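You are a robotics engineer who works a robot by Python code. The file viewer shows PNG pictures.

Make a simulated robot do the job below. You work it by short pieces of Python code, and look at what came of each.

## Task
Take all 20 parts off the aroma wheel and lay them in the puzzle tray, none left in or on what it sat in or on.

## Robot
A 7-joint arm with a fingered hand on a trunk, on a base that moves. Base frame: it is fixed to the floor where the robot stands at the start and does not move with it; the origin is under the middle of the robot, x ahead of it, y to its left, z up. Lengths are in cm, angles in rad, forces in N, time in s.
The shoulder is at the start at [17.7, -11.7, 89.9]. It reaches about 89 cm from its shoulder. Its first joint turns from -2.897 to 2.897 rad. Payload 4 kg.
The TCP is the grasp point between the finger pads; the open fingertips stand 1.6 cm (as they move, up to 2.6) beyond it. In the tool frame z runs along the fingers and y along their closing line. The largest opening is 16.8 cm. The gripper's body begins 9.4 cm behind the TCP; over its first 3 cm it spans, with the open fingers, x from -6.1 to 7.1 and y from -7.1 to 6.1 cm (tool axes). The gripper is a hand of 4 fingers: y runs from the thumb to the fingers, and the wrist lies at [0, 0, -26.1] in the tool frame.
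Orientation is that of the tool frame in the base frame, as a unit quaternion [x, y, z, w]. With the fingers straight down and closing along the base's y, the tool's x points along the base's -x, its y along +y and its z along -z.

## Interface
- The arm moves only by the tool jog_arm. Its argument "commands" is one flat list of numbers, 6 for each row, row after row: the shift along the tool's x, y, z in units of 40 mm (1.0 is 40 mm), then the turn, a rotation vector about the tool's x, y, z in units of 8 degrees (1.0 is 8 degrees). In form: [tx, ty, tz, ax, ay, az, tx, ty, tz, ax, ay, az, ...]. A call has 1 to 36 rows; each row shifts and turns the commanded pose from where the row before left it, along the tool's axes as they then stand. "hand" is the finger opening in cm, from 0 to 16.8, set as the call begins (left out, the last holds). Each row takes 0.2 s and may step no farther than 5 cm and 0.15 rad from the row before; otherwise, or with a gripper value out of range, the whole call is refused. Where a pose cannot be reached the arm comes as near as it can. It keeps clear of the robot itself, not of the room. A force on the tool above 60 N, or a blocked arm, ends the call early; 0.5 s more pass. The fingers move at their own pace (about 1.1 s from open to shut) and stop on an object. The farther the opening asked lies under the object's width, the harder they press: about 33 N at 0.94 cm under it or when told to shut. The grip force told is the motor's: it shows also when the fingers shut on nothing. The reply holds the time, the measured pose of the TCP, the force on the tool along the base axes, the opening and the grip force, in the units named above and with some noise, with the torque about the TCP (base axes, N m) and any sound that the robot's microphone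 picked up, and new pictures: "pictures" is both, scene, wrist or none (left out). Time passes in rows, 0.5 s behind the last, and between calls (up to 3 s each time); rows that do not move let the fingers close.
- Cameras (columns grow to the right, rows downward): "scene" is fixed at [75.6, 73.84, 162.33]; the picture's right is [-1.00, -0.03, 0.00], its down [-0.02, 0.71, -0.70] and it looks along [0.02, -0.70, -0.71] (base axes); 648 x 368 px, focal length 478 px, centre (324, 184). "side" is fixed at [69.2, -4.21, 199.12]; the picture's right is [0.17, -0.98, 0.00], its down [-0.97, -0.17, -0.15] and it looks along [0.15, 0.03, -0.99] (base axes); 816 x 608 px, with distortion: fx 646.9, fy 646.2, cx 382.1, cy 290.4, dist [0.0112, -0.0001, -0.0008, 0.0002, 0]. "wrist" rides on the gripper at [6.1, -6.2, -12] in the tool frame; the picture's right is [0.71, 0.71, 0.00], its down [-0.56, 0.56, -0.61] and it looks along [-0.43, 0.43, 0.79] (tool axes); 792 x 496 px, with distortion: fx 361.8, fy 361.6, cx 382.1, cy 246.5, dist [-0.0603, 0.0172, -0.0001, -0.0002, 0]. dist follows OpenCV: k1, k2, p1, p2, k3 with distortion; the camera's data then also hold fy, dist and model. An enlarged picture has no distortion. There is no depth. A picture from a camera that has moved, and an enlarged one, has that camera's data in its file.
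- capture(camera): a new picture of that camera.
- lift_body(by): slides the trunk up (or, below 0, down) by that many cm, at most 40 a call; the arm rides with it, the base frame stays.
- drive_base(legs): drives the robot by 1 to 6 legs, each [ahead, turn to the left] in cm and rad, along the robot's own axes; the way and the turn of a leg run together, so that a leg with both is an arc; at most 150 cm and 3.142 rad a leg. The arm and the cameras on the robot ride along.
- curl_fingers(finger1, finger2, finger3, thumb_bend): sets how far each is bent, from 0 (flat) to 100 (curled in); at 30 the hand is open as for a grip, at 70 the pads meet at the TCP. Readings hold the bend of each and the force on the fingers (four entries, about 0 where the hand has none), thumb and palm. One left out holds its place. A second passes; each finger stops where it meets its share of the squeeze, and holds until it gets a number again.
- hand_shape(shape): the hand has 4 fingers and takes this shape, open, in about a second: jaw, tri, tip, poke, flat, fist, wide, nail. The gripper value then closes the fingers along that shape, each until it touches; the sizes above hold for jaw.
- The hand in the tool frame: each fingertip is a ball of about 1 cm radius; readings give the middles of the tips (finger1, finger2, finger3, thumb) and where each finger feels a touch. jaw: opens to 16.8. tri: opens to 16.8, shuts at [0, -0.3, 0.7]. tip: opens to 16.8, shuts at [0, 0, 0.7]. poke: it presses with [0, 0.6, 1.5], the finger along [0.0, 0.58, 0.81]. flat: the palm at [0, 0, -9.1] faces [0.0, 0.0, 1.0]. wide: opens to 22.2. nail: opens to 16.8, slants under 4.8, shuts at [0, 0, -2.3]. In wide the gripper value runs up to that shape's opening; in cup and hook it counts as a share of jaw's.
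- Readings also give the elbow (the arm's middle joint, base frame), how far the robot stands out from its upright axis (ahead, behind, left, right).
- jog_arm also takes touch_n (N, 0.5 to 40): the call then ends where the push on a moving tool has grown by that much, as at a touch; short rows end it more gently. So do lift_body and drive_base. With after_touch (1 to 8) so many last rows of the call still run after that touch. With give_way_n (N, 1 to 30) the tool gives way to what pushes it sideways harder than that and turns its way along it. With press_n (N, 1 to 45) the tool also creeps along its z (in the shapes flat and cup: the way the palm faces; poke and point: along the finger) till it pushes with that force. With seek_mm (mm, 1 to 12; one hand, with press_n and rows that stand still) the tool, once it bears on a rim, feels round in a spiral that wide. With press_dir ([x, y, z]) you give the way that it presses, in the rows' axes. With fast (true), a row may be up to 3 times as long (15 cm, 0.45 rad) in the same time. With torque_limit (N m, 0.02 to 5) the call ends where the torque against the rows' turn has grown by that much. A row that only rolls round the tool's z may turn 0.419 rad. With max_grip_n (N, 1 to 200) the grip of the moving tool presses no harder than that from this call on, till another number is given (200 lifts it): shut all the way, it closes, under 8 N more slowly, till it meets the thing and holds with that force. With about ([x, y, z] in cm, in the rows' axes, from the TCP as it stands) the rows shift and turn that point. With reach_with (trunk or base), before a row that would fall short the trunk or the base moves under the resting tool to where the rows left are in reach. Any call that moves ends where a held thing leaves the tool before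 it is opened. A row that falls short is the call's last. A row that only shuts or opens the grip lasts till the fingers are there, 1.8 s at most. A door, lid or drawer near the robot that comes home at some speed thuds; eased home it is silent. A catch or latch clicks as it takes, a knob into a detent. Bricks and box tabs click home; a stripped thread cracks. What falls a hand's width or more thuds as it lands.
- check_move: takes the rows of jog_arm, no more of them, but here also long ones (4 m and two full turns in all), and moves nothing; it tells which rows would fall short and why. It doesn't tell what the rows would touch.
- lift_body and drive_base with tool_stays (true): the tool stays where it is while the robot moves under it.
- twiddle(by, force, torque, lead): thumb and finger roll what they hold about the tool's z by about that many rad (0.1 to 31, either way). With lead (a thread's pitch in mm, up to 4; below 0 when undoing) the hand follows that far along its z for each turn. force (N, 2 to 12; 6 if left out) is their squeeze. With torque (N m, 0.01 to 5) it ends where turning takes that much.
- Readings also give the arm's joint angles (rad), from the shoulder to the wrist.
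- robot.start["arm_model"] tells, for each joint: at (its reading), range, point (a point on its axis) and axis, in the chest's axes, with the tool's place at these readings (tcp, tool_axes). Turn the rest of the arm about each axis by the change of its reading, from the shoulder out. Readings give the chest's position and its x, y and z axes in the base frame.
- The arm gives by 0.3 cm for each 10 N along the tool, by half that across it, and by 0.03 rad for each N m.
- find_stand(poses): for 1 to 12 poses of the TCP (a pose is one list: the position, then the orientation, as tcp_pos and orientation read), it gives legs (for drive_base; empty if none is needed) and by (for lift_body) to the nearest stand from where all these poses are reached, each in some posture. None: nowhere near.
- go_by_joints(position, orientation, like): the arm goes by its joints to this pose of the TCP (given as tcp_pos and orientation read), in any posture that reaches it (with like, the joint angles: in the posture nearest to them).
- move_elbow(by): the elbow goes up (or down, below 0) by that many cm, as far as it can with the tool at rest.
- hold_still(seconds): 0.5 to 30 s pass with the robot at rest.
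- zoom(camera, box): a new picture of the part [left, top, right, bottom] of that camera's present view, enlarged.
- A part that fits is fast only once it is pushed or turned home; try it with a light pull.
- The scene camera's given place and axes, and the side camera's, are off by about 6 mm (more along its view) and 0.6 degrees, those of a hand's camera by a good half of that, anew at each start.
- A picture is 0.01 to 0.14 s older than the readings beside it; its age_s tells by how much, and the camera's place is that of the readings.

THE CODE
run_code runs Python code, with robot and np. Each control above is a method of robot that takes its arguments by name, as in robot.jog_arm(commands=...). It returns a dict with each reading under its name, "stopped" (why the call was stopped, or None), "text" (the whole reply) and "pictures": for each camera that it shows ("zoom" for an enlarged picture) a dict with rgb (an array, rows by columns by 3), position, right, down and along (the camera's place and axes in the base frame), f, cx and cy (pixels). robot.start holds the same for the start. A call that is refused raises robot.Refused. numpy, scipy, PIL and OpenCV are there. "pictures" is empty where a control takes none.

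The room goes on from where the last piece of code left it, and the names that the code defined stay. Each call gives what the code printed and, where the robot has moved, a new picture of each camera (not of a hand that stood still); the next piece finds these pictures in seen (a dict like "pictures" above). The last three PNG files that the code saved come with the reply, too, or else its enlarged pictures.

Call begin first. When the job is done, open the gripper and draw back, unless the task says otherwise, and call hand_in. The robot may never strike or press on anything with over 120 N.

Request:
begin()

```text
The code runs in /workdir/runs/start0.
clock: 0.0
tcp_pos: [38.16, 6.51, 101.84]
orientation: [0.0, 1.0, 0.0, 0.0]
contact_force: [0.6, 0.3, -0.3]
wrist_torque: [0.0, 0.01, 0.0]
finger_gap: 16.8
grip_force: 0.0
shape: jaw
bend: [30.0, 30.0, 30.0, 30.0]
finger forces: [0.1, 0.0, 0.1, 0.0, 0.0, 0.0]
fingertips: [[9.36, -0.03, 0.68], [0.05, 9.3, 0.67], [-9.32, 0.05, 0.75], [0.01, -9.29, 0.69]]
joint angles: [0.785, -1.381, -0.162, 1.735, -0.501, 1.569, -0.475]
elbow: [16.96, -12.08, 124.33]
trunk travel left (down, up): [-46.3, 12.7]
robot x, y, heading: [0.05, -0.04, 0.003]
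stands out: [48.6, 25.5, 26.7, 26.7]
chest position: [0.06, 0.03, 97.99]
chest axes: [[1.0, 0.0, 0.0], [0.0, 1.0, 0.0], [0.0, 0.0, 1.0]]
at 0 s; pictures: scene, wrist, side
```

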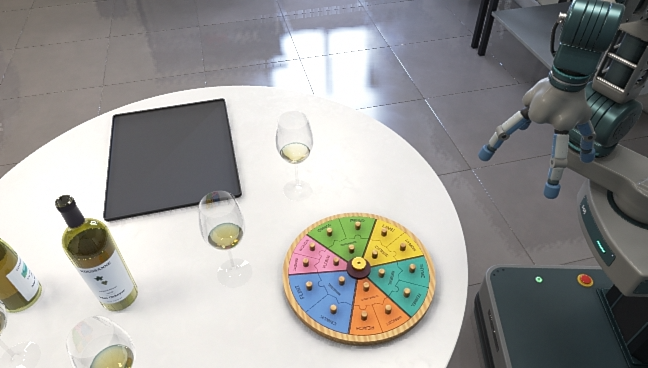

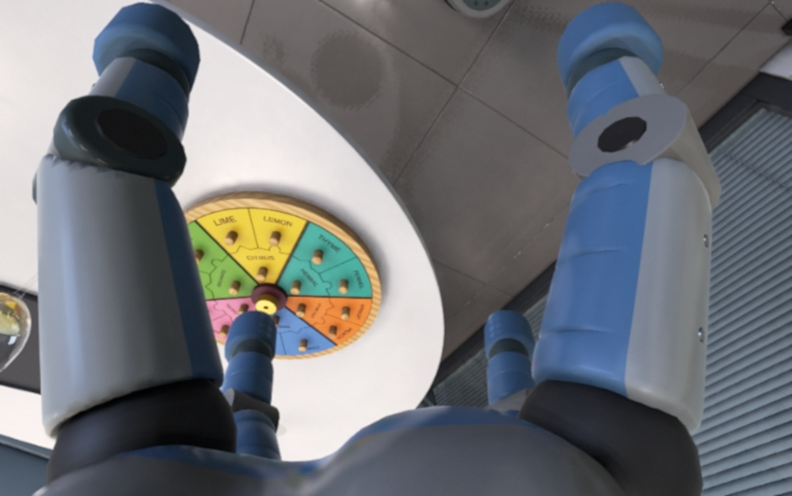

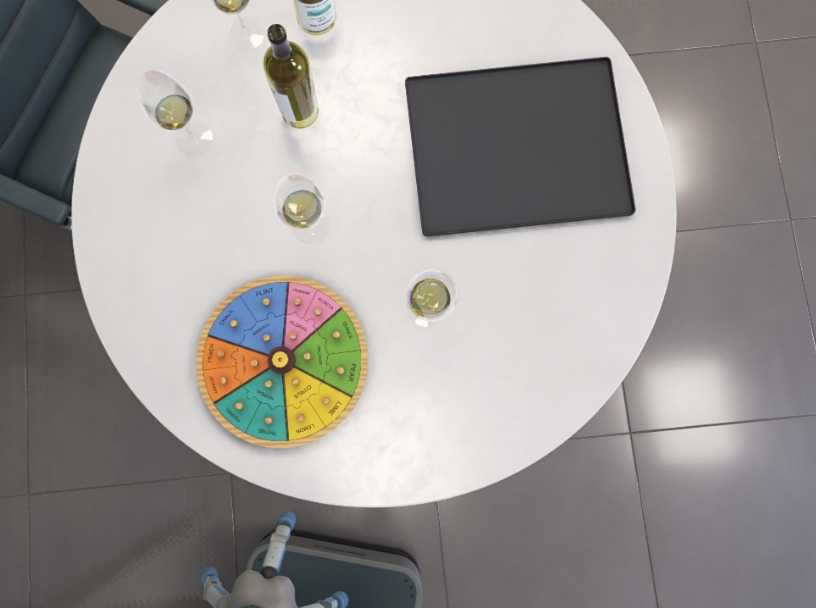

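```python
import numpy as np, cv2, json
from PIL import Image
print(robot.start.keys())
print(robot.start["arm_model"])
for k,v in robot.start["pictures"].items():
    print(k,{a:b for a,b in v.items() if a!='rgb'})
z=robot.zoom(camera="side",box=[187,267,377,457])
Image.fromarray(z["pictures"]["zoom"]["rgb"]).save("z1.png")
print({a:b for a,b in z["pictures"]["zoom"].items() if a!='rgb'}, z["pictures"]["zoom"]["rgb"].shape)
z2=robot.zoom(camera="scene",box=[275,200,445,355])
Image.fromarray(z2["pictures"]["zoom"]["rgb"]).save("z2.png")
z3=robot.zoom(camera="scene",box=[325,240,395,295])
Image.fromarray(z3["pictures"]["zoom"]["rgb"]).save("z3.png")
```

```text
dict_keys(['stopped', 'text', 'clock', 'tcp_pos', 'orientation', 'contact_force', 'wrist_torque', 'finger_gap', 'grip_force', 'shape', 'bend', 'finger forces', 'fingertips', 'joint angles', 'elbow', 'trunk travel left (down, up)', 'robot x, y, heading', 'stands out', 'chest position', 'chest axes', 'pictures', 'arm_model'])
{'at': [0.78557, -1.38021, -0.16197, 1.73398, -0.50161, 1.5694, -0.47421], 'range': [[-2.86234, 2.86234], [-2.35619, 2.35619], [-1.46608, 2.05949], [0.03491, 2.56563], [-1.46608, 1.46608], [-2.00713, 2.00713], [-3.00197, 3.00197]], 'point': [[6.0, 0.0, -15.97], [17.74, -11.74, -7.97], [17.74, -11.74, 0.01], [17.17, -12.12, 26.47], [34.7, -0.27, 30.04], [38.12, 6.39, 30.03], [38.11, 6.4, 23.03]], 'axis': [[0.0, 0.0, -1.0], [0.0, 0.0, -1.0], [-0.5603, 0.8283, 0.0], [-0.5603, 0.8283, 0.0], [-0.001, -0.0007, -1.0], [-0.8896, 0.4568, 0.0006], [-0.0004, 0.0006, -1.0]], 'slides': [False, False, False, False, False, False, False], 'tcp': [38.11, 6.41, 3.95], 'tool_axes': [[-1.0, 0.0001, 0.0004], [0.0001, 1.0, 0.0006], [-0.0004, 0.0006, -1.0]]}
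scene {'position': array([ 75.6 ,  73.84, 162.33]), 'right': array([-0.9996, -0.0287,  0.    ]), 'down': array([-0.0205,  0.7138, -0.7   ]), 'along': array([ 0.0201, -0.6997, -0.7141]), 'f': 477.7, 'cx': 324.0, 'cy': 184.0, 'age_s': 0.083}
wrist {'position': array([ 31.88,   0.22, 113.87]), 'right': array([-7.052e-01,  7.090e-01,  2.000e-04]), 'down': array([0.5593, 0.5562, 0.6146]), 'along': array([ 0.4357,  0.4335, -0.7888]), 'f': 361.8, 'cx': 382.1, 'cy': 246.5, 'fy': 361.6, 'dist': array([-0.0603,  0.0172, -0.0001, -0.0002,  0.    ]), 'model': 'radial', 'age_s': 0.029}
side {'position': array([ 69.2 ,  -4.21, 199.12]), 'right': array([ 0.1728, -0.985 ,  0.    ]), 'down': array([-0.9738, -0.1708, -0.1499]), 'along': array([ 0.1477,  0.0259, -0.9887]), 'f': 646.9, 'cx': 382.1, 'cy': 290.4, 'fy': 646.2, 'dist': array([ 0.0112, -0.0001, -0.0008,  0.0002,  0.    ]), 'model': 'radial', 'age_s': 0.091}
{'position': array([ 69.2 ,  -4.21, 199.12]), 'right': array([ 0.1728, -0.985 ,  0.    ]), 'down': array([-0.9738, -0.1708, -0.1499]), 'along': array([ 0.1477,  0.0259, -0.9887]), 'f': 2060.7, 'cx': 726.5, 'cy': 74.4, 'age_s': 0.091} (606, 816, 3)
at 0 s; pictures: z1.png, z2.png, z3.png
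```

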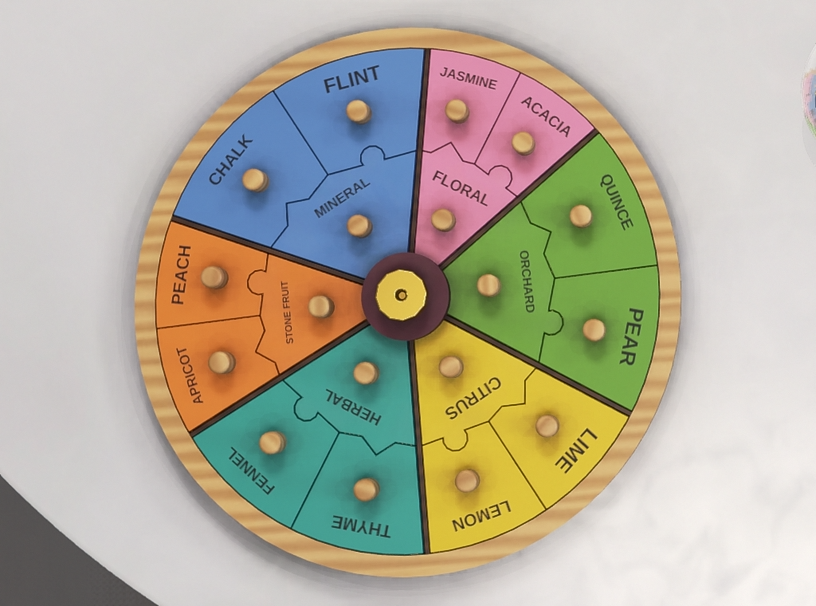

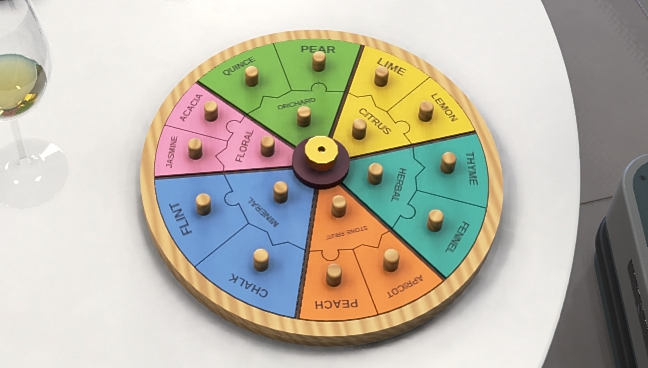

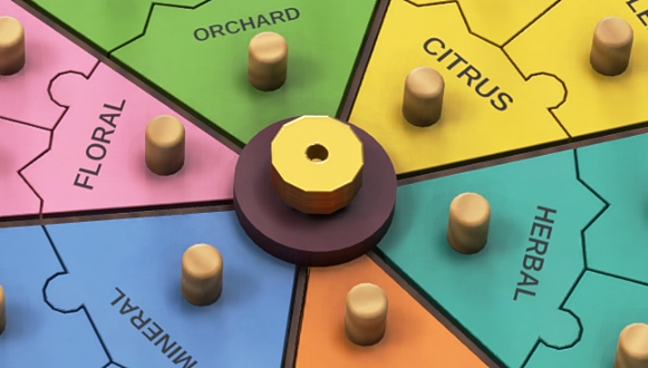

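```python
from scipy.spatial.transform import Rotation as Rot
np.set_printoptions(precision=3,suppress=True,linewidth=160)
def camK(c):
    return np.array([[c['f'],0,c['cx']],[0,c.get('fy',c['f']),c['cy']],[0,0,1.]])
def camR(c):
    M=np.array([c['right'],c['down'],c['along']],float)
    u,s,vt=np.linalg.svd(M); return u@vt
def ray(c,uv):
    d=c.get('dist',None)
    p=cv2.undistortPoints(np.array([[uv]],float),camK(c),None if d is None else np.array(d,float))[0,0]
    v=camR(c).T@np.array([p[0],p[1],1.]); return np.array(c['position'],float),v/np.linalg.norm(v)
def proj(c,P):
    P=np.atleast_2d(np.array(P,float)); Q=(P-c['position'])@camR(c).T
    d=c.get('dist',None)
    uv,_=cv2.projectPoints(Q,np.zeros(3),np.zeros(3),camK(c),None if d is None else np.array(d,float))
    return uv[:,0]
def onz(c,uv,z):
    o,v=ray(c,uv); return o+v*(z-o[2])/v[2]
def tri(obs):
    A=np.zeros((3,3));b=np.zeros(3)
    rs=[ray(c,uv) for c,uv in obs]
    for o,v in rs:
        M=np.eye(3)-np.outer(v,v);A+=M;b+=M@o
    p=np.linalg.solve(A,b)
    return p,[float(np.linalg.norm(np.cross(p-o,v))) for o,v in rs]
Zs=z["pictures"]["zoom"];Zc=z2["pictures"]["zoom"];Zh=z3["pictures"]["zoom"]
print(tri([(Zs,(401,295)),(Zh,(317,153))]))
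pegs_side={'FLINT':(357,111),'CHALK':(253,180),'MINERAL':(358,226),'JASMINE':(455,111),'ACACIA':(523,143),'FLORAL':(442,220),'QUINCE':(580,216),'PEAR':(593,330),'ORCHARD':(487,286),'LIME':(547,426),'LEMON':(466,481),'CITRUS':(451,367),'THYME':(365,490),'FENNEL':(270,443),'HERBAL':(364,373),'APRICOT':(219,363),'PEACH':(212,277),'STONE':(318,307)}
pegs_scene={'FLINT':(203,199),'CHALK':(260,254),'MINERAL':(280,186),'JASMINE':(194,143),'ACACIA':(210,105),'FLORAL':(267,140),'QUINCE':(251,70),'PEAR':(318,55),'ORCHARD':(304,110),'LIME':(382,70),'LEMON':(426,105),'CITRUS':(359,123),'THYME':(449,156),'FENNEL':(436,214),'HERBAL':(375,167),'APRICOT':(391,254),'PEACH':(334,269),'STONE':(338,200)}
for k in pegs_side: print(k,*tri([(Zs,pegs_side[k]),(Zc,pegs_scene[k])]))
S0=robot.start['pictures']['side'];C0=robot.start['pictures']['scene']
for a,b in [((406,78),(104,220)),((610,58),(113,115)),((635,213),(224,99)),((423,236),(242,196))]:
    print('tray',*tri([(S0,a),(C0,b)]))
print('glass1 wine',*tri([(S0,(430,297)),(C0,(295,153))]))
print('glass2 wine',*tri([(S0,(301,208)),(C0,(225,236))]))
print('bottle top',*tri([(S0,(276,33)),(C0,(65,202))]))
for n,b in enumerate([[390,40,650,250],[260,160,470,340]]):
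    zz=robot.zoom(camera="side",box=b)["pictures"]["zoom"]
    Image.fromarray(zz["rgb"]).save(f"a{n}.png"); globals()[f'ZZ{n}']=zz
zz=robot.zoom(camera="scene",box=[90,90,330,300])["pictures"]["zoom"];ZZ2=zz
Image.fromarray(zz["rgb"]).save(f"a2.png")
```

```text
(array([70.537, 15.315, 79.262]), [0.5902084311446957, 0.5902084311446677])
FLINT [80.753 20.115 78.331] [0.5555413739849709, 0.5555413739849752]
CHALK [75.723 25.321 78.405] [0.5129027778710167, 0.5129027778710035]
MINERAL [74.113 18.699 78.453] [0.5358219827589522, 0.5358219827589575]
JASMINE [81.796 14.387 78.44 ] [0.5022673848572753, 0.5022673848572501]
ACACIA [80.592 10.083 78.414] [0.5340772966123779, 0.5340772966123825]
FLORAL [75.301 13.912 78.492] [0.5411844111478701, 0.5411844111478439]
QUINCE [76.912  5.981 78.586] [0.549687186860327, 0.5496871868603509]
PEAR [70.538  4.033 78.662] [0.5412767385158779, 0.5412767385158598]
ORCHARD [71.961 10.578 78.628] [0.5524246519706494, 0.5524246519706393]
LIME [64.603  5.671 78.626] [0.61737098715979, 0.617370987159774]
LEMON [60.772  9.685 78.612] [0.5844678949905967, 0.5844678949906038]
CITRUS [66.994 11.783 78.463] [0.572807480900296, 0.5728074809003051]
THYME [59.257 15.302 78.662] [0.6040187292357354, 0.604018729235723]
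FENNEL [60.93  21.222 78.618] [0.5870245908194921, 0.587024590819499]
HERBAL [65.81  16.65  78.667] [0.5528065001680416, 0.5528065001680391]
APRICOT [64.931 25.076 78.513] [0.539040278655575, 0.5390402786555752]
PEACH [69.697 26.527 78.421] [0.5641499763194421, 0.5641499763194147]
STONE [69.113 20.045 78.563] [0.5098609816513175, 0.5098609816513502]
tray [130.895   1.709  75.122] [0.716207938065306, 0.7162079380653454]
tray [142.181 -38.421  75.463] [0.6084362250086174, 0.6084362250085061]
tray [110.621 -47.161  75.6  ] [0.6960838158724697, 0.6960838158724697]
tray [99.083 -7.01  75.078] [0.6656658640532422, 0.6656658640532285]
glass1 wine [85.489 -9.688 87.408] [0.6843551560778087, 0.6843551560777947]
glass2 wine [97.443 15.443 87.532] [0.525391437280357, 0.5253914372803525]
bottle top [120.543  21.782 103.843] [0.4963879733240551, 0.4963879733240495]
at 0 s; pictures: a0.png, a1.png, a2.png
```

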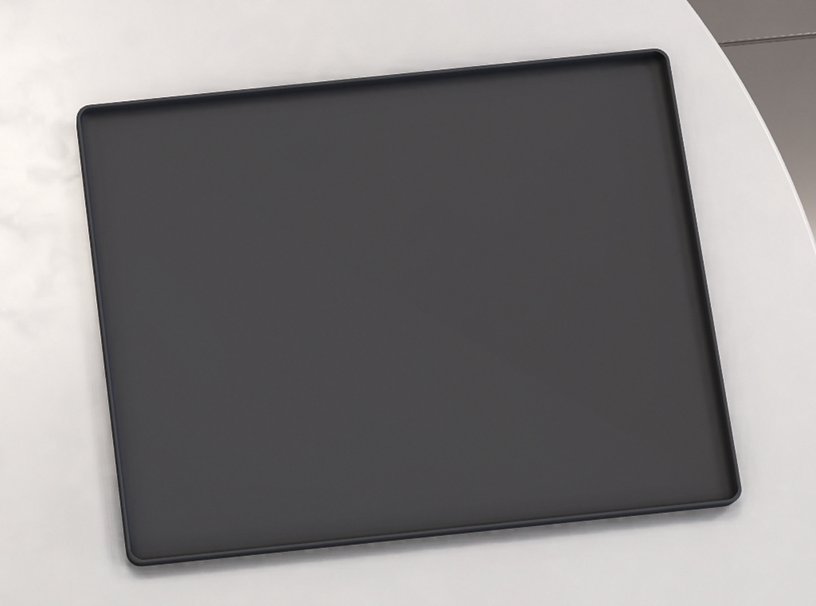

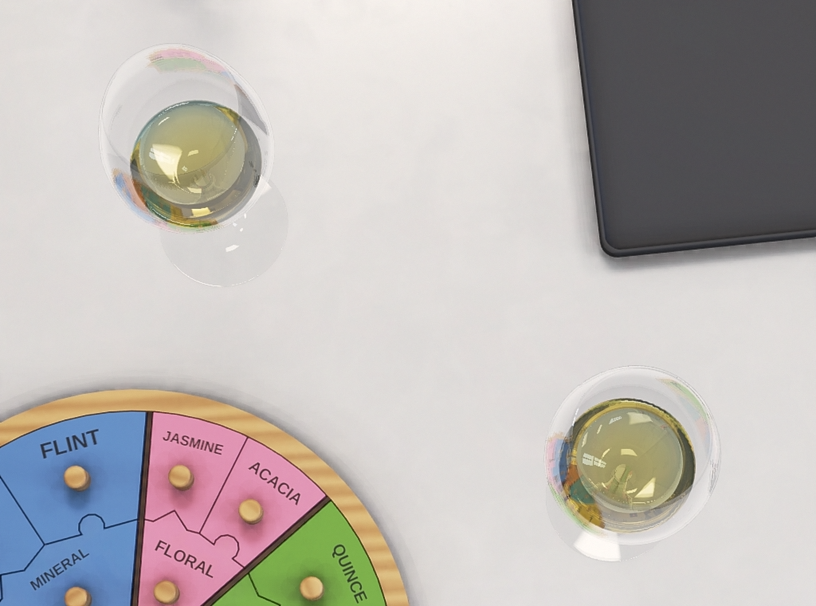

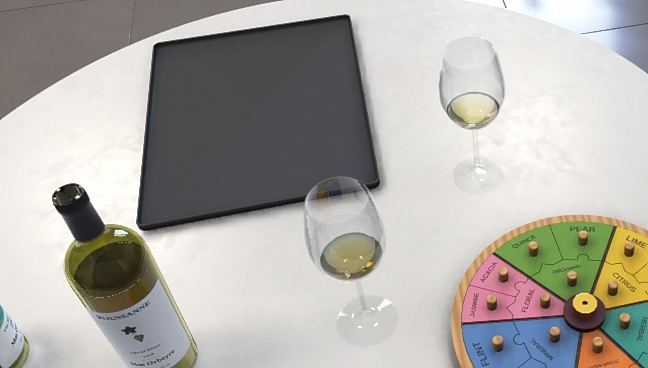

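```python
pts=[(72,215),(85,300),(130,385),(228,470),(385,507),(520,470),(622,381),(676,215),(660,110),(590,3),(165,3),(100,98)]
P=np.array([onz(S0,p,74)[:2] for p in pts])
A=np.c_[2*P,np.ones(len(P))];s=np.linalg.lstsq(A,(P**2).sum(1),rcond=None)[0]
TC=s[:2];TR=np.sqrt(s[2]+TC@TC);print(TC,TR,np.linalg.norm(P-TC,axis=1))
print('foot1',tri([(ZZ1,(600,517)),(ZZ2,(478,177))]))
print('foot2',tri([(ZZ1,(225,226)),(ZZ2,(367,321))]))
print('rim1',tri([(ZZ1,(636,428)),(ZZ2,(467,53))]))
print('rim2',tri([(ZZ1,(169,108)),(ZZ2,(336,199))]))
q=[0,1,0,0]
for poses in [[[70.5,15.3,79]+q],[[120,-23,78]+q],[[70.5,15.3,79]+q,[120,-23,78]+q],[[70.5,15.3,79]+q,[110,-23,78]+q],[[82,15.3,79]+q,[70,27,79]+q,[59,15,79]+q,[70,4,79]+q]]:
    try: print(robot.find_stand(poses=poses)['text'])
    except Exception as e: print(e)
zz=robot.zoom(camera="scene",box=[400,0,648,368])["pictures"]["zoom"]
Image.fromarray(zz["rgb"]).save(f"a0.png")
zz=robot.zoom(camera="side",box=[160,460,460,608])["pictures"]["zoom"]
Image.fromarray(zz["rgb"]).save(f"a1.png")
```

```text
[106.994   3.761] 60.29264013629706 [60.437 60.514 60.296 60.411 60.469 60.225 60.086 59.846 60.465 60.75  60.245 59.76 ]
foot1 (array([84.619, -9.365, 74.682]), [0.0072156833281005195, 0.007215683328098997])
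foot2 (array([97.374, 15.191, 74.13 ]), [0.5152187066994497, 0.515218706699467])
rim1 (array([85.7  , -9.399, 97.283]), [0.5944081564931848, 0.5944081564931559])
rim2 (array([97.471, 15.399, 97.063]), [0.45429211135994807, 0.45429211135995273])
legs: [[15.0, 0.0]]
by: 0.0
legs: [[0.0, -0.141], [53.03, 0.0], [0.0, 0.141]]
by: 10.0
legs: [[0.0, -0.278], [54.6, 0.0], [0.0, 0.278]]
by: 10.0
legs: [[0.0, -0.321], [47.43, 0.0], [0.0, 0.321]]
by: 10.0
legs: [[0.0, 0.321], [23.72, 0.0], [0.0, -0.321]]
by: 0.0
at 0 s; pictures: scene, wrist, side, a0.png, a1.png
```

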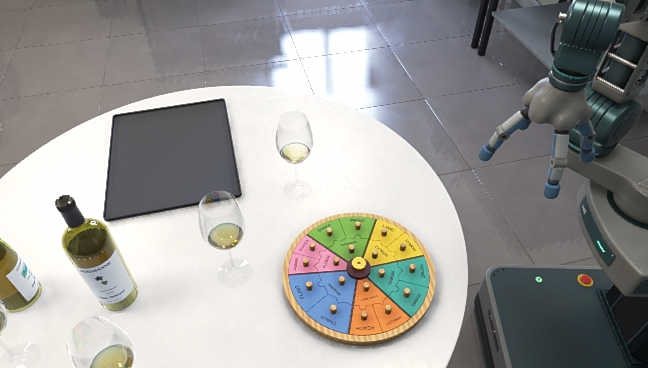

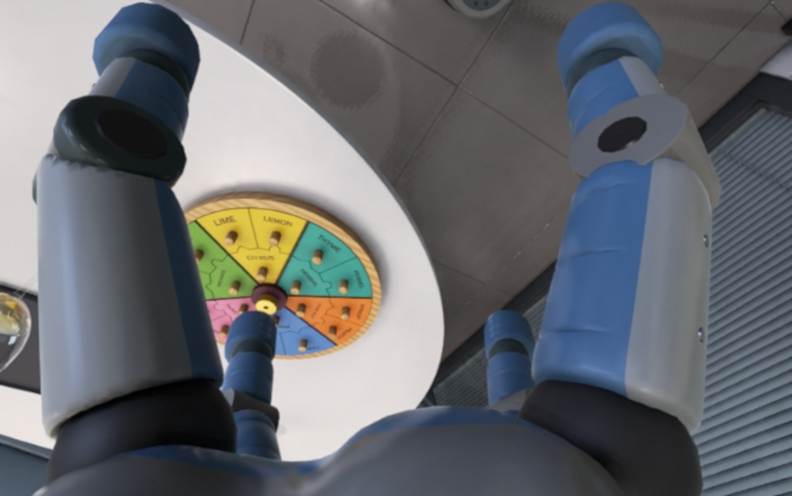

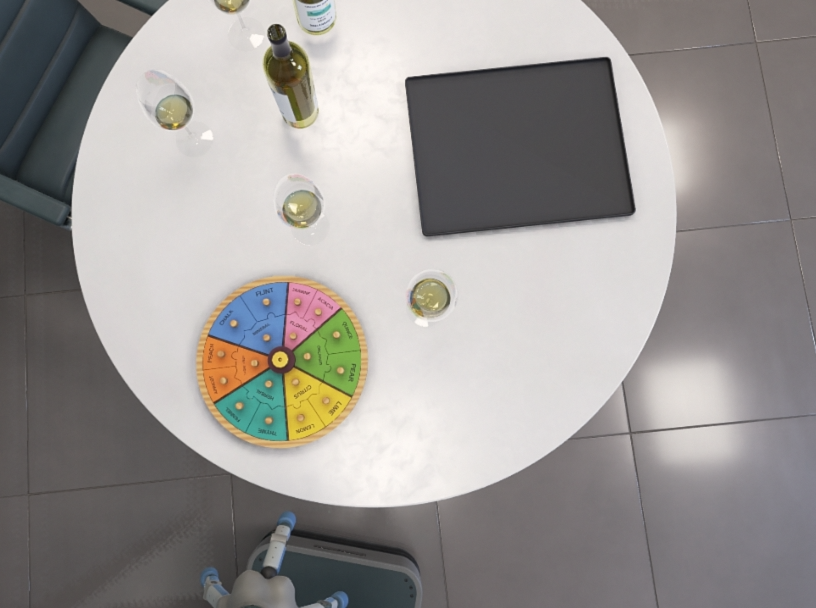

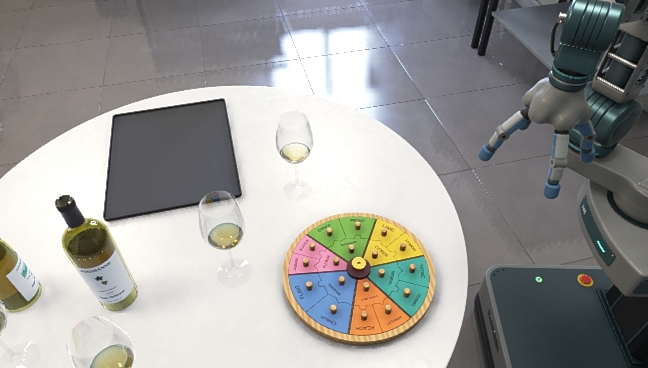

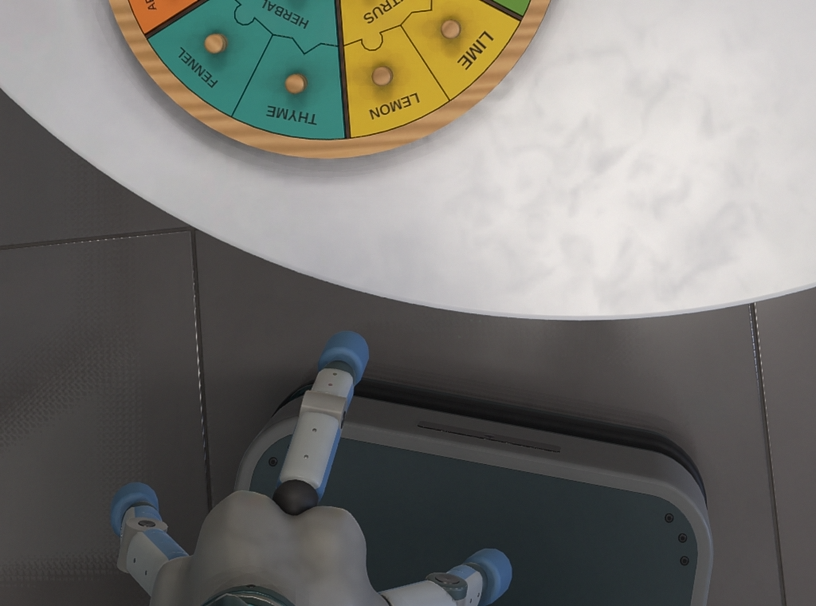

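```python
LAST={'r':robot.start}
def upd(r):
    if 'tcp_pos' in r: LAST['r']=r
    return r
def pose(r=None):
    r=r or LAST['r']; return np.array(r['tcp_pos'],float),Rot.from_quat(r['orientation']).as_matrix()
def brief(r=None):
    r=r or LAST['r']
    p,R=pose(r)
    print('t',r['clock'],'tcp',p,'yaw %.1f'%np.degrees(yaw_of(R)),'tilt %.1f'%np.degrees(np.arccos(min(1,-R[2,2]))),'F',r['contact_force'],'gap',r['finger_gap'],'grip',r['grip_force'],'stop',r['stopped'])
def Rdown(yaw):
    return Rot.from_euler('z',yaw).as_matrix()@np.diag([-1.,1,-1])
def yaw_of(R):
    return np.arctan2(-R[0,1],R[1,1])
r=upd(robot.lift_body(by=10));print(r['text'])
r=upd(robot.drive_base(legs=[[12,0]]));print(r['text'])
print(onz(C0,(482,55),0),onz(C0,(540,62),0))
```

```text
clock: 1.7
tcp_pos: [38.04, 6.39, 111.69]
orientation: [0.0, 1.0, 0.0, 0.0]
contact_force: [-0.5, -0.6, 0.2]
wrist_torque: [0.03, 0.03, 0.01]
finger_gap: 16.8
grip_force: 0.1
shape: jaw
bend: [30.0, 30.0, 30.0, 30.0]
finger forces: [0.0, 0.0, 0.1, 0.1, 0.0, 0.0]
fingertips: [[9.36, -0.03, 0.68], [0.05, 9.3, 0.67], [-9.32, 0.05, 0.75], [0.01, -9.29, 0.69]]
joint angles: [0.782, -1.377, -0.162, 1.733, -0.508, 1.571, -0.469]
elbow: [17.27, -12.01, 134.29]
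trunk travel left (down, up): [-56.3, 2.7]
robot x, y, heading: [0.05, -0.04, 0.003]
stands out: [48.6, 25.5, 26.7, 26.7]
chest position: [0.01, -0.02, 107.86]
chest axes: [[1.0, 0.0, 0.0], [0.0, 1.0, 0.0], [0.0, 0.0, 1.0]]
clock: 3.1
tcp_pos: [50.1, 6.41, 111.78]
orientation: [0.001, 1.0, 0.0, 0.0]
contact_force: [0.3, 0.0, 0.4]
wrist_torque: [0.0, -0.01, -0.04]
finger_gap: 16.8
grip_force: 0.0
shape: jaw
bend: [30.0, 30.0, 30.0, 30.0]
finger forces: [0.0, 0.0, 0.0, 0.1, 0.0, 0.0]
fingertips: [[9.36, -0.03, 0.68], [0.05, 9.3, 0.67], [-9.32, 0.05, 0.75], [0.01, -9.29, 0.69]]
joint angles: [0.784, -1.377, -0.162, 1.733, -0.506, 1.571, -0.469]
elbow: [28.92, -12.02, 134.39]
trunk travel left (down, up): [-56.2, 2.8]
robot x, y, heading: [11.75, 0.15, -0.005]
stands out: [48.6, 25.5, 26.7, 26.7]
chest position: [11.89, 0.13, 107.7]
chest axes: [[1.0, -0.002, -0.0003], [0.002, 1.0, 0.0], [0.0003, 0.0, 1.0]]
[ -18.685 -205.009    0.   ] [ -53.771 -197.551    0.   ]
at 3 s; pictures: scene, wrist, side
```

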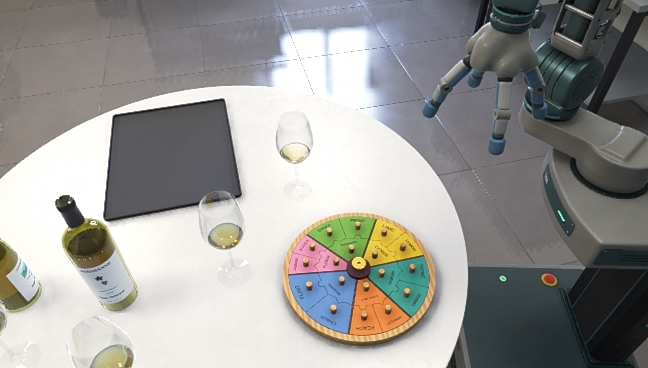

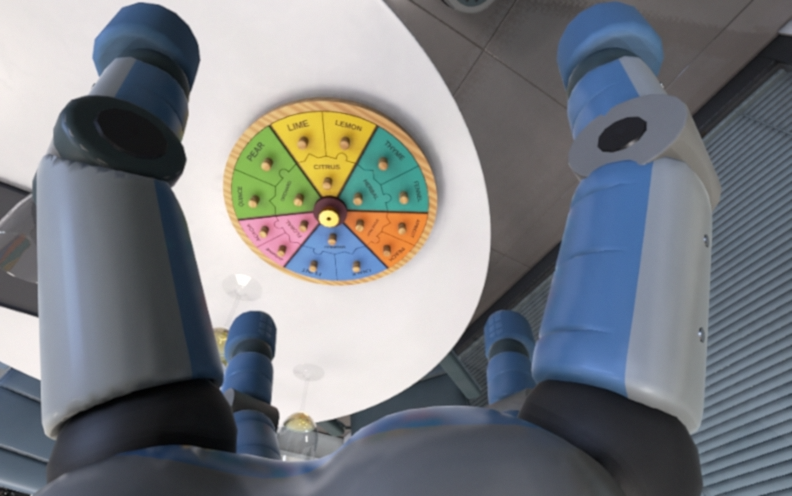

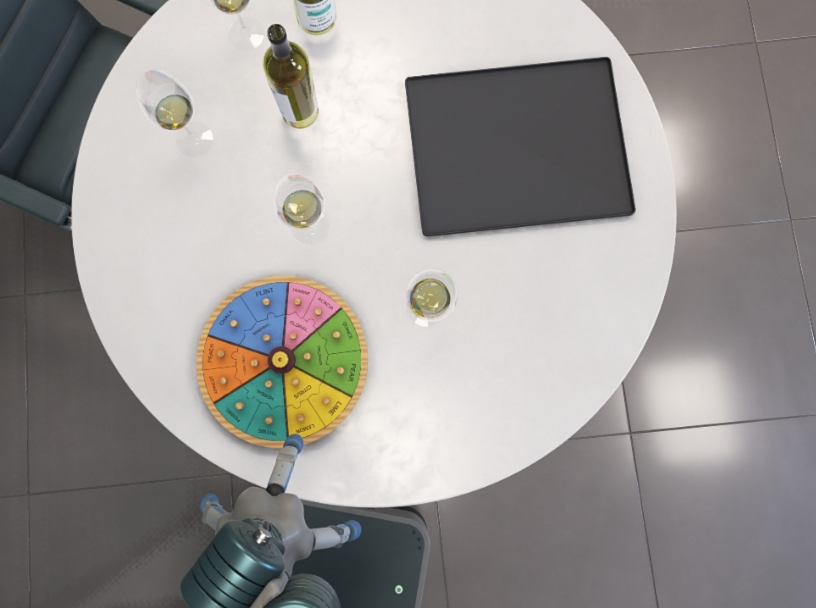

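```python
import pickle
def zoom(cam,box,name=None):
    p=robot.zoom(camera=cam,box=[float(b) for b in box])["pictures"]["zoom"]
    if name: Image.fromarray(p["rgb"]).save(name)
    return p
W6=[zoom("side",b) for b in [[190,270,326,371],[240,270,376,371],[190,350,326,451],[240,350,376,451]]]
# rectified top view of the wheel in nominal side-camera frame
def rectify(cams,x0,x1,y0,y1,zz,ppc):
    # image: up = +x, left=+y
    H=int((x1-x0)*ppc);W=int((y1-y0)*ppc)
    X,Y=np.meshgrid(x1-(np.arange(H)+.5)/ppc,y1-(np.arange(W)+.5)/ppc,indexing='ij')
    P=np.c_[X.ravel(),Y.ravel(),np.full(X.size,zz)]
    acc=np.zeros((H,W,3));wt=np.zeros((H,W))
    for c in cams:
        uv=fproj(c,P).reshape(H,W,2).astype(np.float32)
        im=cv2.remap(c['rgb'],uv[...,0],uv[...,1],cv2.INTER_LINEAR)
        h,w=c['rgb'].shape[:2]
        m=np.clip(np.minimum(np.minimum(uv[...,0],w-1-uv[...,0]),np.minimum(uv[...,1],h-1-uv[...,1])),0,30)
        acc+=im*m[...,None];wt+=m
    return (acc/np.maximum(wt,1e-6)[...,None]).astype(np.uint8)
def fproj(c,P):
    Q=(np.atleast_2d(P)-c['position'])@camR(c).T
    x=Q[:,0]/Q[:,2];y=Q[:,1]/Q[:,2]
    d=c.get('dist',None)
    if d is not None:
        r2=x*x+y*y;k=1+d[0]*r2+d[1]*r2**2+d[4]*r2**3
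        x,y=x*k+2*d[2]*x*y+d[3]*(r2+2*x*x),y*k+d[2]*(r2+2*y*y)+2*d[3]*x*y
    return np.c_[c['f']*x+c['cx'],c.get('fy',c['f'])*y+c['cy']]
im=rectify(W6,53.5,87.5,-2.5,31.5,76.6,30)
Image.fromarray(im).save('a0.png')
C1=seen['scene']
for zz in (75,80,85,90):
    print(zz,onz(C1,(597,247),zz),onz(C1,(549,150),zz),onz(C1,(590,266),zz),onz(C1,(545,200),zz))
zoom('scene',[480,90,648,300],'a1.png');
```

```text
75 [15.622  6.484 75.   ] [ 16.54  -26.604  75.   ] [19.072 11.748 75.   ] [23.144 -7.751 75.   ]
80 [19.056 10.34  80.   ] [ 19.921 -20.853  80.   ] [22.308 15.303 80.   ] [26.147 -3.08  80.   ]
85 [22.49  14.197 85.   ] [ 23.303 -15.103  85.   ] [25.545 18.858 85.   ] [29.15   1.592 85.   ]
90 [25.924 18.053 90.   ] [26.684 -9.352 90.   ] [28.781 22.413 90.   ] [32.154  6.263 90.   ]
at 3 s; pictures: a0.png, a1.png
```

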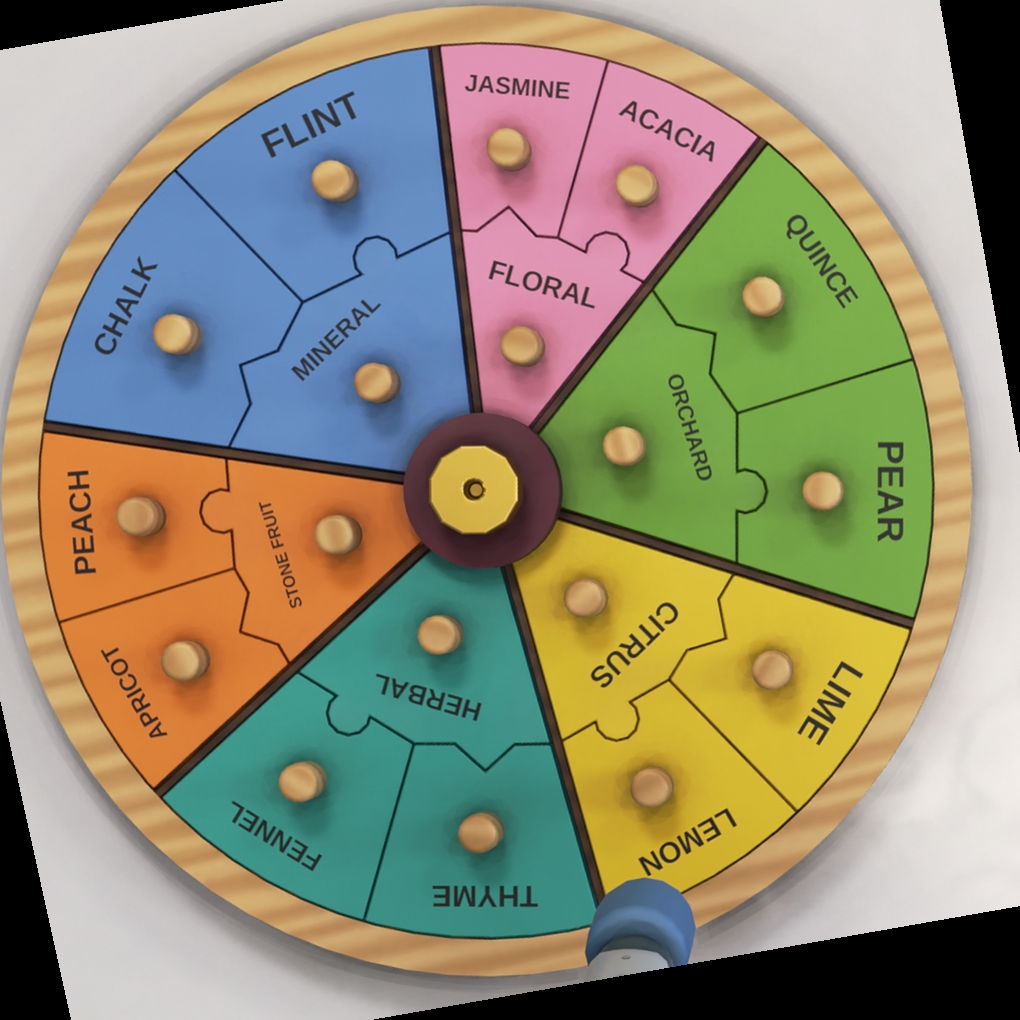

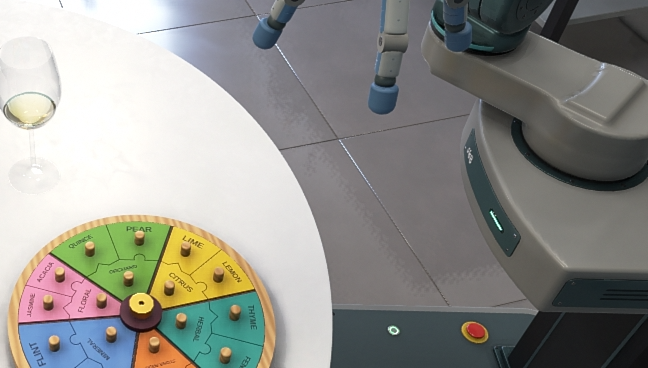

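```python
AM=robot.start['arm_model']
JP=np.array(AM['point']);JA=np.array(AM['axis']);JA/=np.linalg.norm(JA,axis=1)[:,None];JAT=np.array(AM['at']);JR=np.array(AM['range'])
T0R=np.array(AM['tool_axes']).T
def fk(q,full=False):
    R=np.eye(3);t=np.zeros(3);pts=[]
    for i in range(7):
        pts.append(R@JP[i]+t)
        Ri=Rot.from_rotvec(JA[i]*(q[i]-JAT[i])).as_matrix()
        t=R@(JP[i]-Ri@JP[i])+t;R=R@Ri
    p=R@np.array(AM['tcp'])+t
    return (p,R@T0R,np.array(pts)) if full else (p,R@T0R)
def rows_to(p0,R0,p1,R1,step=3.0,astep=0.12,ease=True):
    d=np.linalg.norm(p1-p0);rv=Rot.from_matrix(R0.T@R1).as_rotvec();a=np.linalg.norm(rv)
    n=max(1,int(np.ceil(max(d/step,a/astep)-1e-9)))
    w=np.ones(n)
    if ease and n>=3: w=np.r_[0.4,0.75,np.ones(n-2),0.75,0.4] if n>=3 else w
    s=np.r_[0,np.cumsum(w)]/w.sum()
    rows=[]
    for i in range(len(w)):
        Ri=R0@Rot.from_rotvec(rv*s[i]).as_matrix()
        rows.append(list(Ri.T@(p1-p0)*(s[i+1]-s[i])/4)+list(rv*(s[i+1]-s[i])/np.radians(8)))
    return rows
def flat(rows): return [float(x) for r in rows for x in r]
def jog(rows,**kw):
    for i in range(0,len(rows),36):
        r=upd(robot.jog_arm(commands=flat(rows[i:i+36]),**kw))
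        if r['stopped']: print('STOPPED',r['stopped']);break
    return r
def move(p,R=None,step=3.0,astep=0.12,check=True,**kw):
    p0,R0=pose();R=R0 if R is None else R
    rows=rows_to(p0,R0,np.array(p,float),R,step,astep)
    return jog(rows,**kw)
def chk(p,R=None):
    p0,R0=pose();R=R0 if R is None else R
    rows=rows_to(p0,R0,np.array(p,float),R,4,0.14,False)
    return robot.check_move(commands=flat(rows[:36]))['text']
print(fk(LAST['r']['joint angles']))
print(chk([40,-35,105],Rdown(-0.4)))
r=move([40,-35,105],Rdown(-0.4));print(r['text'])
print(chk([20,-52,100],Rdown(-0.4)))
r=move([20,-52,100],Rdown(-0.4));print(r['text'])
```

```text
(array([38.128,  6.385,  3.978]), array([[-1.   ,  0.003, -0.   ],
       [ 0.003,  1.   , -0.   ],
       [ 0.   , -0.   , -1.   ]]))
every row is in reach
fingertips at the last pose, as now bent (base frame): [[31.4, -31.5, 104.3], [43.5, -26.5, 104.3], [48.5, -38.7, 104.3], [36.3, -43.6, 104.3]]
clock: 7.0
tcp_pos: [40.01, -35.08, 104.97]
orientation: [0.197, 0.98, 0.001, -0.001]
contact_force: [-0.2, 0.4, 0.0]
wrist_torque: [-0.03, 0.03, 0.0]
finger_gap: 16.8
grip_force: 0.1
shape: jaw
bend: [30.0, 30.0, 30.0, 30.0]
finger forces: [0.1, 0.1, 0.0, 0.0, 0.0, 0.1]
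fingertips: [[9.36, -0.03, 0.68], [0.05, 9.3, 0.67], [-9.32, 0.05, 0.75], [0.01, -9.29, 0.69]]
joint angles: [1.36, -0.572, -0.218, 2.019, 0.002, 1.342, -1.965]
elbow: [19.79, -14.54, 134.22]
joints allow a turn about the tool's z of: [5.411, -1.047]
trunk travel left (down, up): [-56.2, 2.8]
robot x, y, heading: [11.72, 0.15, -0.005]
stands out: [38.2, 25.5, 26.7, 45.1]
chest position: [11.88, 0.01, 107.82]
chest axes: [[1.0, -0.002, 0.0001], [0.002, 1.0, -0.0001], [-0.0001, 0.0001, 1.0]]
every row is in reach
fingertips at the last pose, as now bent (base frame): [[11.3, -48.3, 99.4], [23.5, -43.4, 99.4], [28.4, -55.6, 99.4], [16.2, -60.5, 99.4]]
clock: 9.7
tcp_pos: [19.73, -51.91, 100.03]
orientation: [0.2, 0.98, -0.001, 0.002]
contact_force: [-0.5, -0.4, 0.0]
wrist_torque: [0.01, -0.02, 0.03]
finger_gap: 16.8
grip_force: 0.0
shape: jaw
bend: [30.0, 30.0, 30.0, 30.0]
finger forces: [0.0, 0.0, 0.0, 0.0, 0.0, 0.1]
fingertips: [[9.36, -0.03, 0.68], [0.05, 9.3, 0.67], [-9.32, 0.05, 0.75], [0.01, -9.29, 0.69]]
joint angles: [1.773, -0.349, 0.168, 1.766, -0.003, 1.204, -2.592]
elbow: [15.65, -24.22, 133.23]
joints allow a turn about the tool's z of: [5.934, -0.524]
trunk travel left (down, up): [-56.2, 2.8]
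robot x, y, heading: [11.72, 0.15, -0.005]
stands out: [25.5, 25.5, 26.7, 62.0]
chest position: [11.89, 0.0, 107.82]
chest axes: [[1.0, -0.002, 0.0], [0.002, 1.0, 0.0], [0.0, 0.0, 1.0]]
at 10 s; pictures: scene, wrist, side
```

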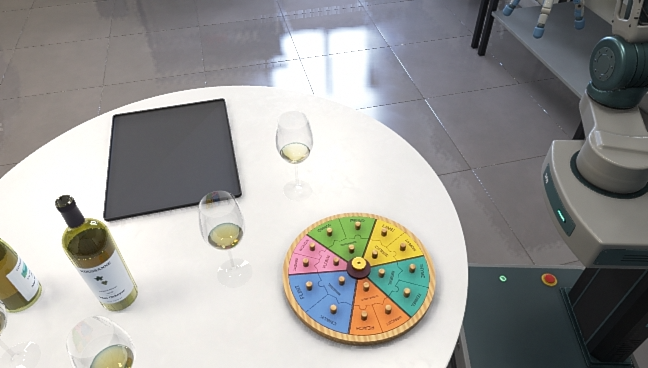

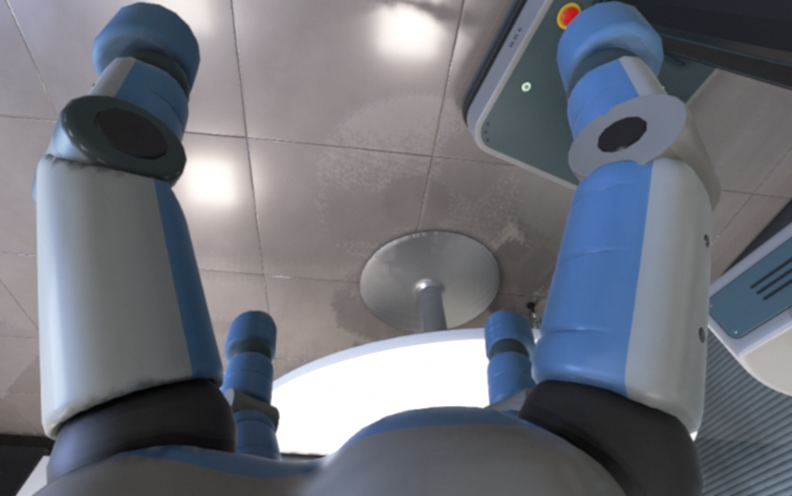

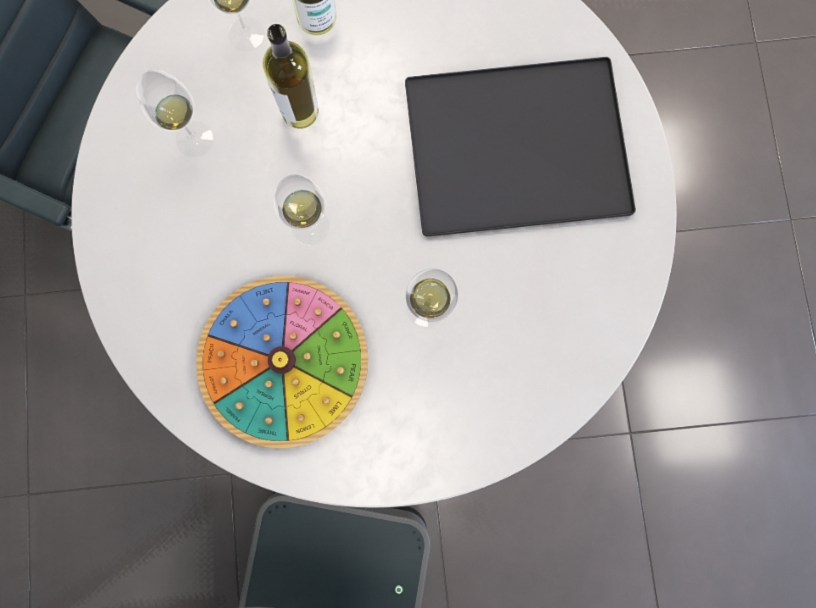

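```python
r=move([42,-30,112],Rdown(-0.4));brief()
r=move([52,8,112],Rdown(0));brief();print(r['joint angles'])
r=upd(robot.drive_base(legs=[[0,0.25],[14.4,0]]));brief();print(r['joint angles'],r['robot x, y, heading'])
h=r['robot x, y, heading'][2]
r=upd(robot.drive_base(legs=[[0,-np.pi/2-h]],tool_stays=True));print(r['text'])
```

```text
t 12.8 tcp [ 42.04 -30.04 112.09] yaw -23.4 tilt 0.1 F [0.3, -0.1, 0.5] gap 16.8 grip 0.0 stop None
t 16.5 tcp [ 51.73   8.2  111.87] yaw 0.3 tilt 0.5 F [0.2, -0.8, 0.3] gap 16.8 grip 0.0 stop None
[0.211, -0.815, -0.405, 1.939, 0.054, 1.614, -1.026]
t 18.5 tcp [ 62.54  21.52 111.88] yaw 14.7 tilt 0.5 F [1.6, 0.5, 0.3] gap 16.8 grip 0.1 stop None
[0.211, -0.817, -0.407, 1.937, 0.061, 1.616, -1.033] [25.99, 3.51, 0.252]
clock: 33.8
tcp_pos: [62.79, 20.82, 111.92]
orientation: [-0.119, 0.993, -0.002, -0.005]
contact_force: [0.9, 0.4, -0.6]
wrist_torque: [0.01, 0.0, -0.01]
finger_gap: 16.8
grip_force: 0.2
shape: jaw
bend: [30.0, 30.0, 30.0, 30.0]
finger forces: [0.1, 0.1, 0.1, 0.0, 0.1, 0.0]
fingertips: [[9.36, -0.03, 0.68], [0.05, 9.3, 0.67], [-9.32, 0.05, 0.75], [0.01, -9.29, 0.69]]
joint angles: [-1.272, -1.264, 0.145, 1.386, 0.089, 1.621, -0.956]
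elbow: [45.48, -1.89, 133.28]
trunk travel left (down, up): [-56.3, 2.7]
robot x, y, heading: [25.74, 3.84, -1.59]
stands out: [25.7, 28.4, 46.9, 26.7]
chest position: [25.81, 3.54, 107.96]
chest axes: [[-0.0225, -0.9997, 0.0001], [0.9997, -0.0225, -0.0002], [0.0002, 0.0001, 1.0]]
at 34 s; pictures: scene, wrist, side
```

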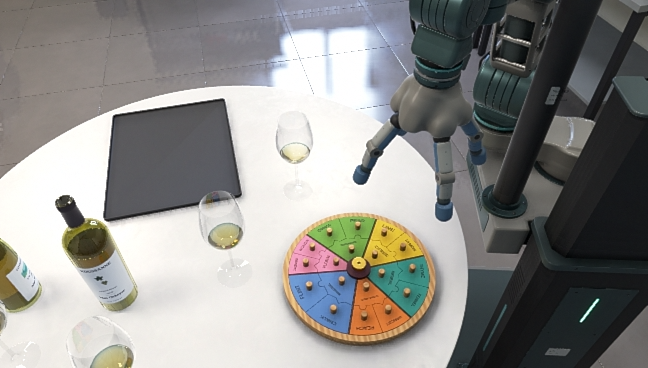

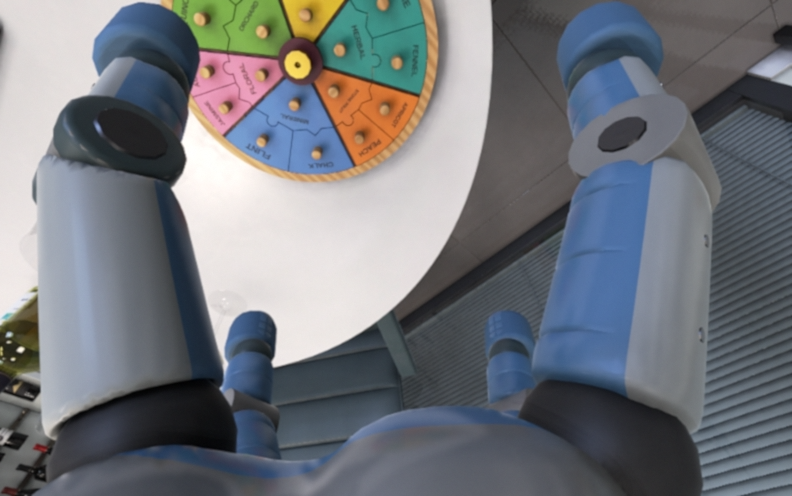

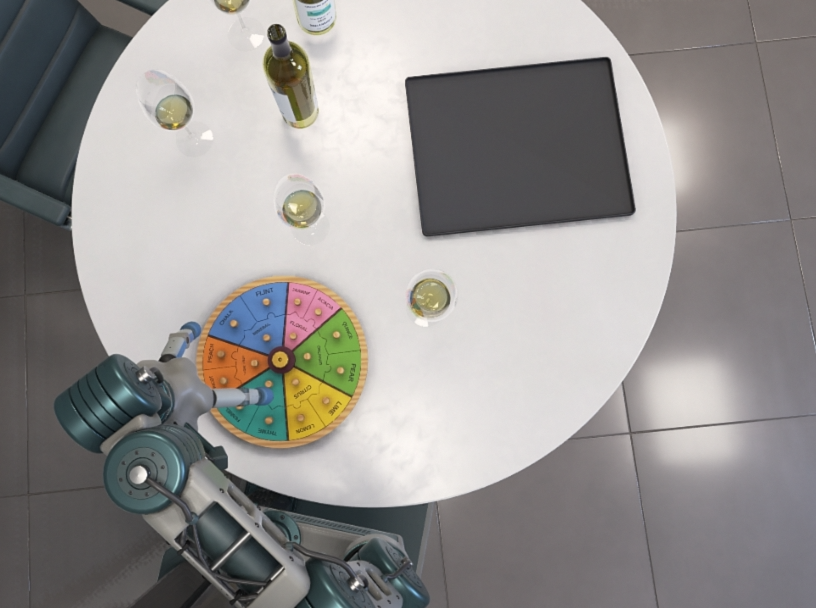

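```python
WC=np.array([70.4,15.2])
def still(s=0.5):
    return upd(robot.hold_still(seconds=s))
def cap(cam='wrist'):
    r=robot.capture(camera=cam); return r['pictures'][cam],r
CAL=[]
print(chk([70,15,95],Rdown(0)))
r=move([70,15,100],Rdown(0));brief();print(r['joint angles'])
r=move([70,15,90],Rdown(0));brief();print(r['joint angles'])
c,rr=cap();print(rr.keys());print(rr['text']); print({a:b for a,b in c.items() if a!='rgb'})
print(r['text'])
```

```text
every row is in reach
fingertips at the last pose, as now bent (base frame): [[60.6, 14.9, 94.4], [69.9, 24.3, 94.3], [79.2, 15.0, 94.3], [70.0, 5.7, 94.3]]
t 35.8 tcp [70.12 15.13 99.97] yaw 0.2 tilt 0.3 F [-0.2, 0.0, 0.9] gap 16.8 grip 0.1 stop None
[-0.791, -1.534, 0.483, 1.248, 0.009, 1.415, -0.852]
t 37.4 tcp [70.04 15.04 90.04] yaw -0.1 tilt 0.1 F [-0.4, -0.6, -0.6] gap 16.8 grip 0.1 stop None
[-0.696, -1.63, 0.625, 1.405, 0.005, 1.108, -0.841]
dict_keys(['stopped', 'text', 'taken', 'pictures'])
taken
{'position': array([ 63.74,   8.92, 102.02]), 'right': array([-0.705,  0.71 , -0.002]), 'down': array([0.558, 0.556, 0.616]), 'along': array([ 0.438,  0.433, -0.788]), 'f': 361.8, 'cx': 382.1, 'cy': 246.5, 'fy': 361.6, 'dist': array([-0.06 ,  0.017, -0.   , -0.   ,  0.   ]), 'model': 'radial', 'age_s': 0.037}
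clock: 37.4
tcp_pos: [70.04, 15.04, 90.04]
orientation: [0.001, 1.0, 0.0, 0.001]
contact_force: [-0.4, -0.6, -0.6]
wrist_torque: [-0.02, -0.01, -0.01]
finger_gap: 16.8
grip_force: 0.1
shape: jaw
bend: [30.0, 30.0, 30.0, 30.0]
finger forces: [0.1, 0.1, 0.0, 0.0, 0.0, 0.0]
fingertips: [[9.36, -0.03, 0.68], [0.05, 9.3, 0.67], [-9.32, 0.05, 0.75], [0.01, -9.29, 0.69]]
joint angles: [-0.696, -1.63, 0.625, 1.405, 0.005, 1.108, -0.841]
elbow: [49.63, -3.04, 125.69]
joints allow a turn about the tool's z of: [3.84, -2.094]
trunk travel left (down, up): [-54.8, 4.2]
robot x, y, heading: [25.74, 3.85, -1.588]
stands out: [28.1, 25.9, 54.5, 26.7]
chest position: [25.79, 3.64, 106.36]
chest axes: [[-0.0218, -0.9998, 0.0], [0.9998, -0.0218, -0.0002], [0.0002, 0.0, 1.0]]
at 37 s; pictures: scene, wrist, side
```

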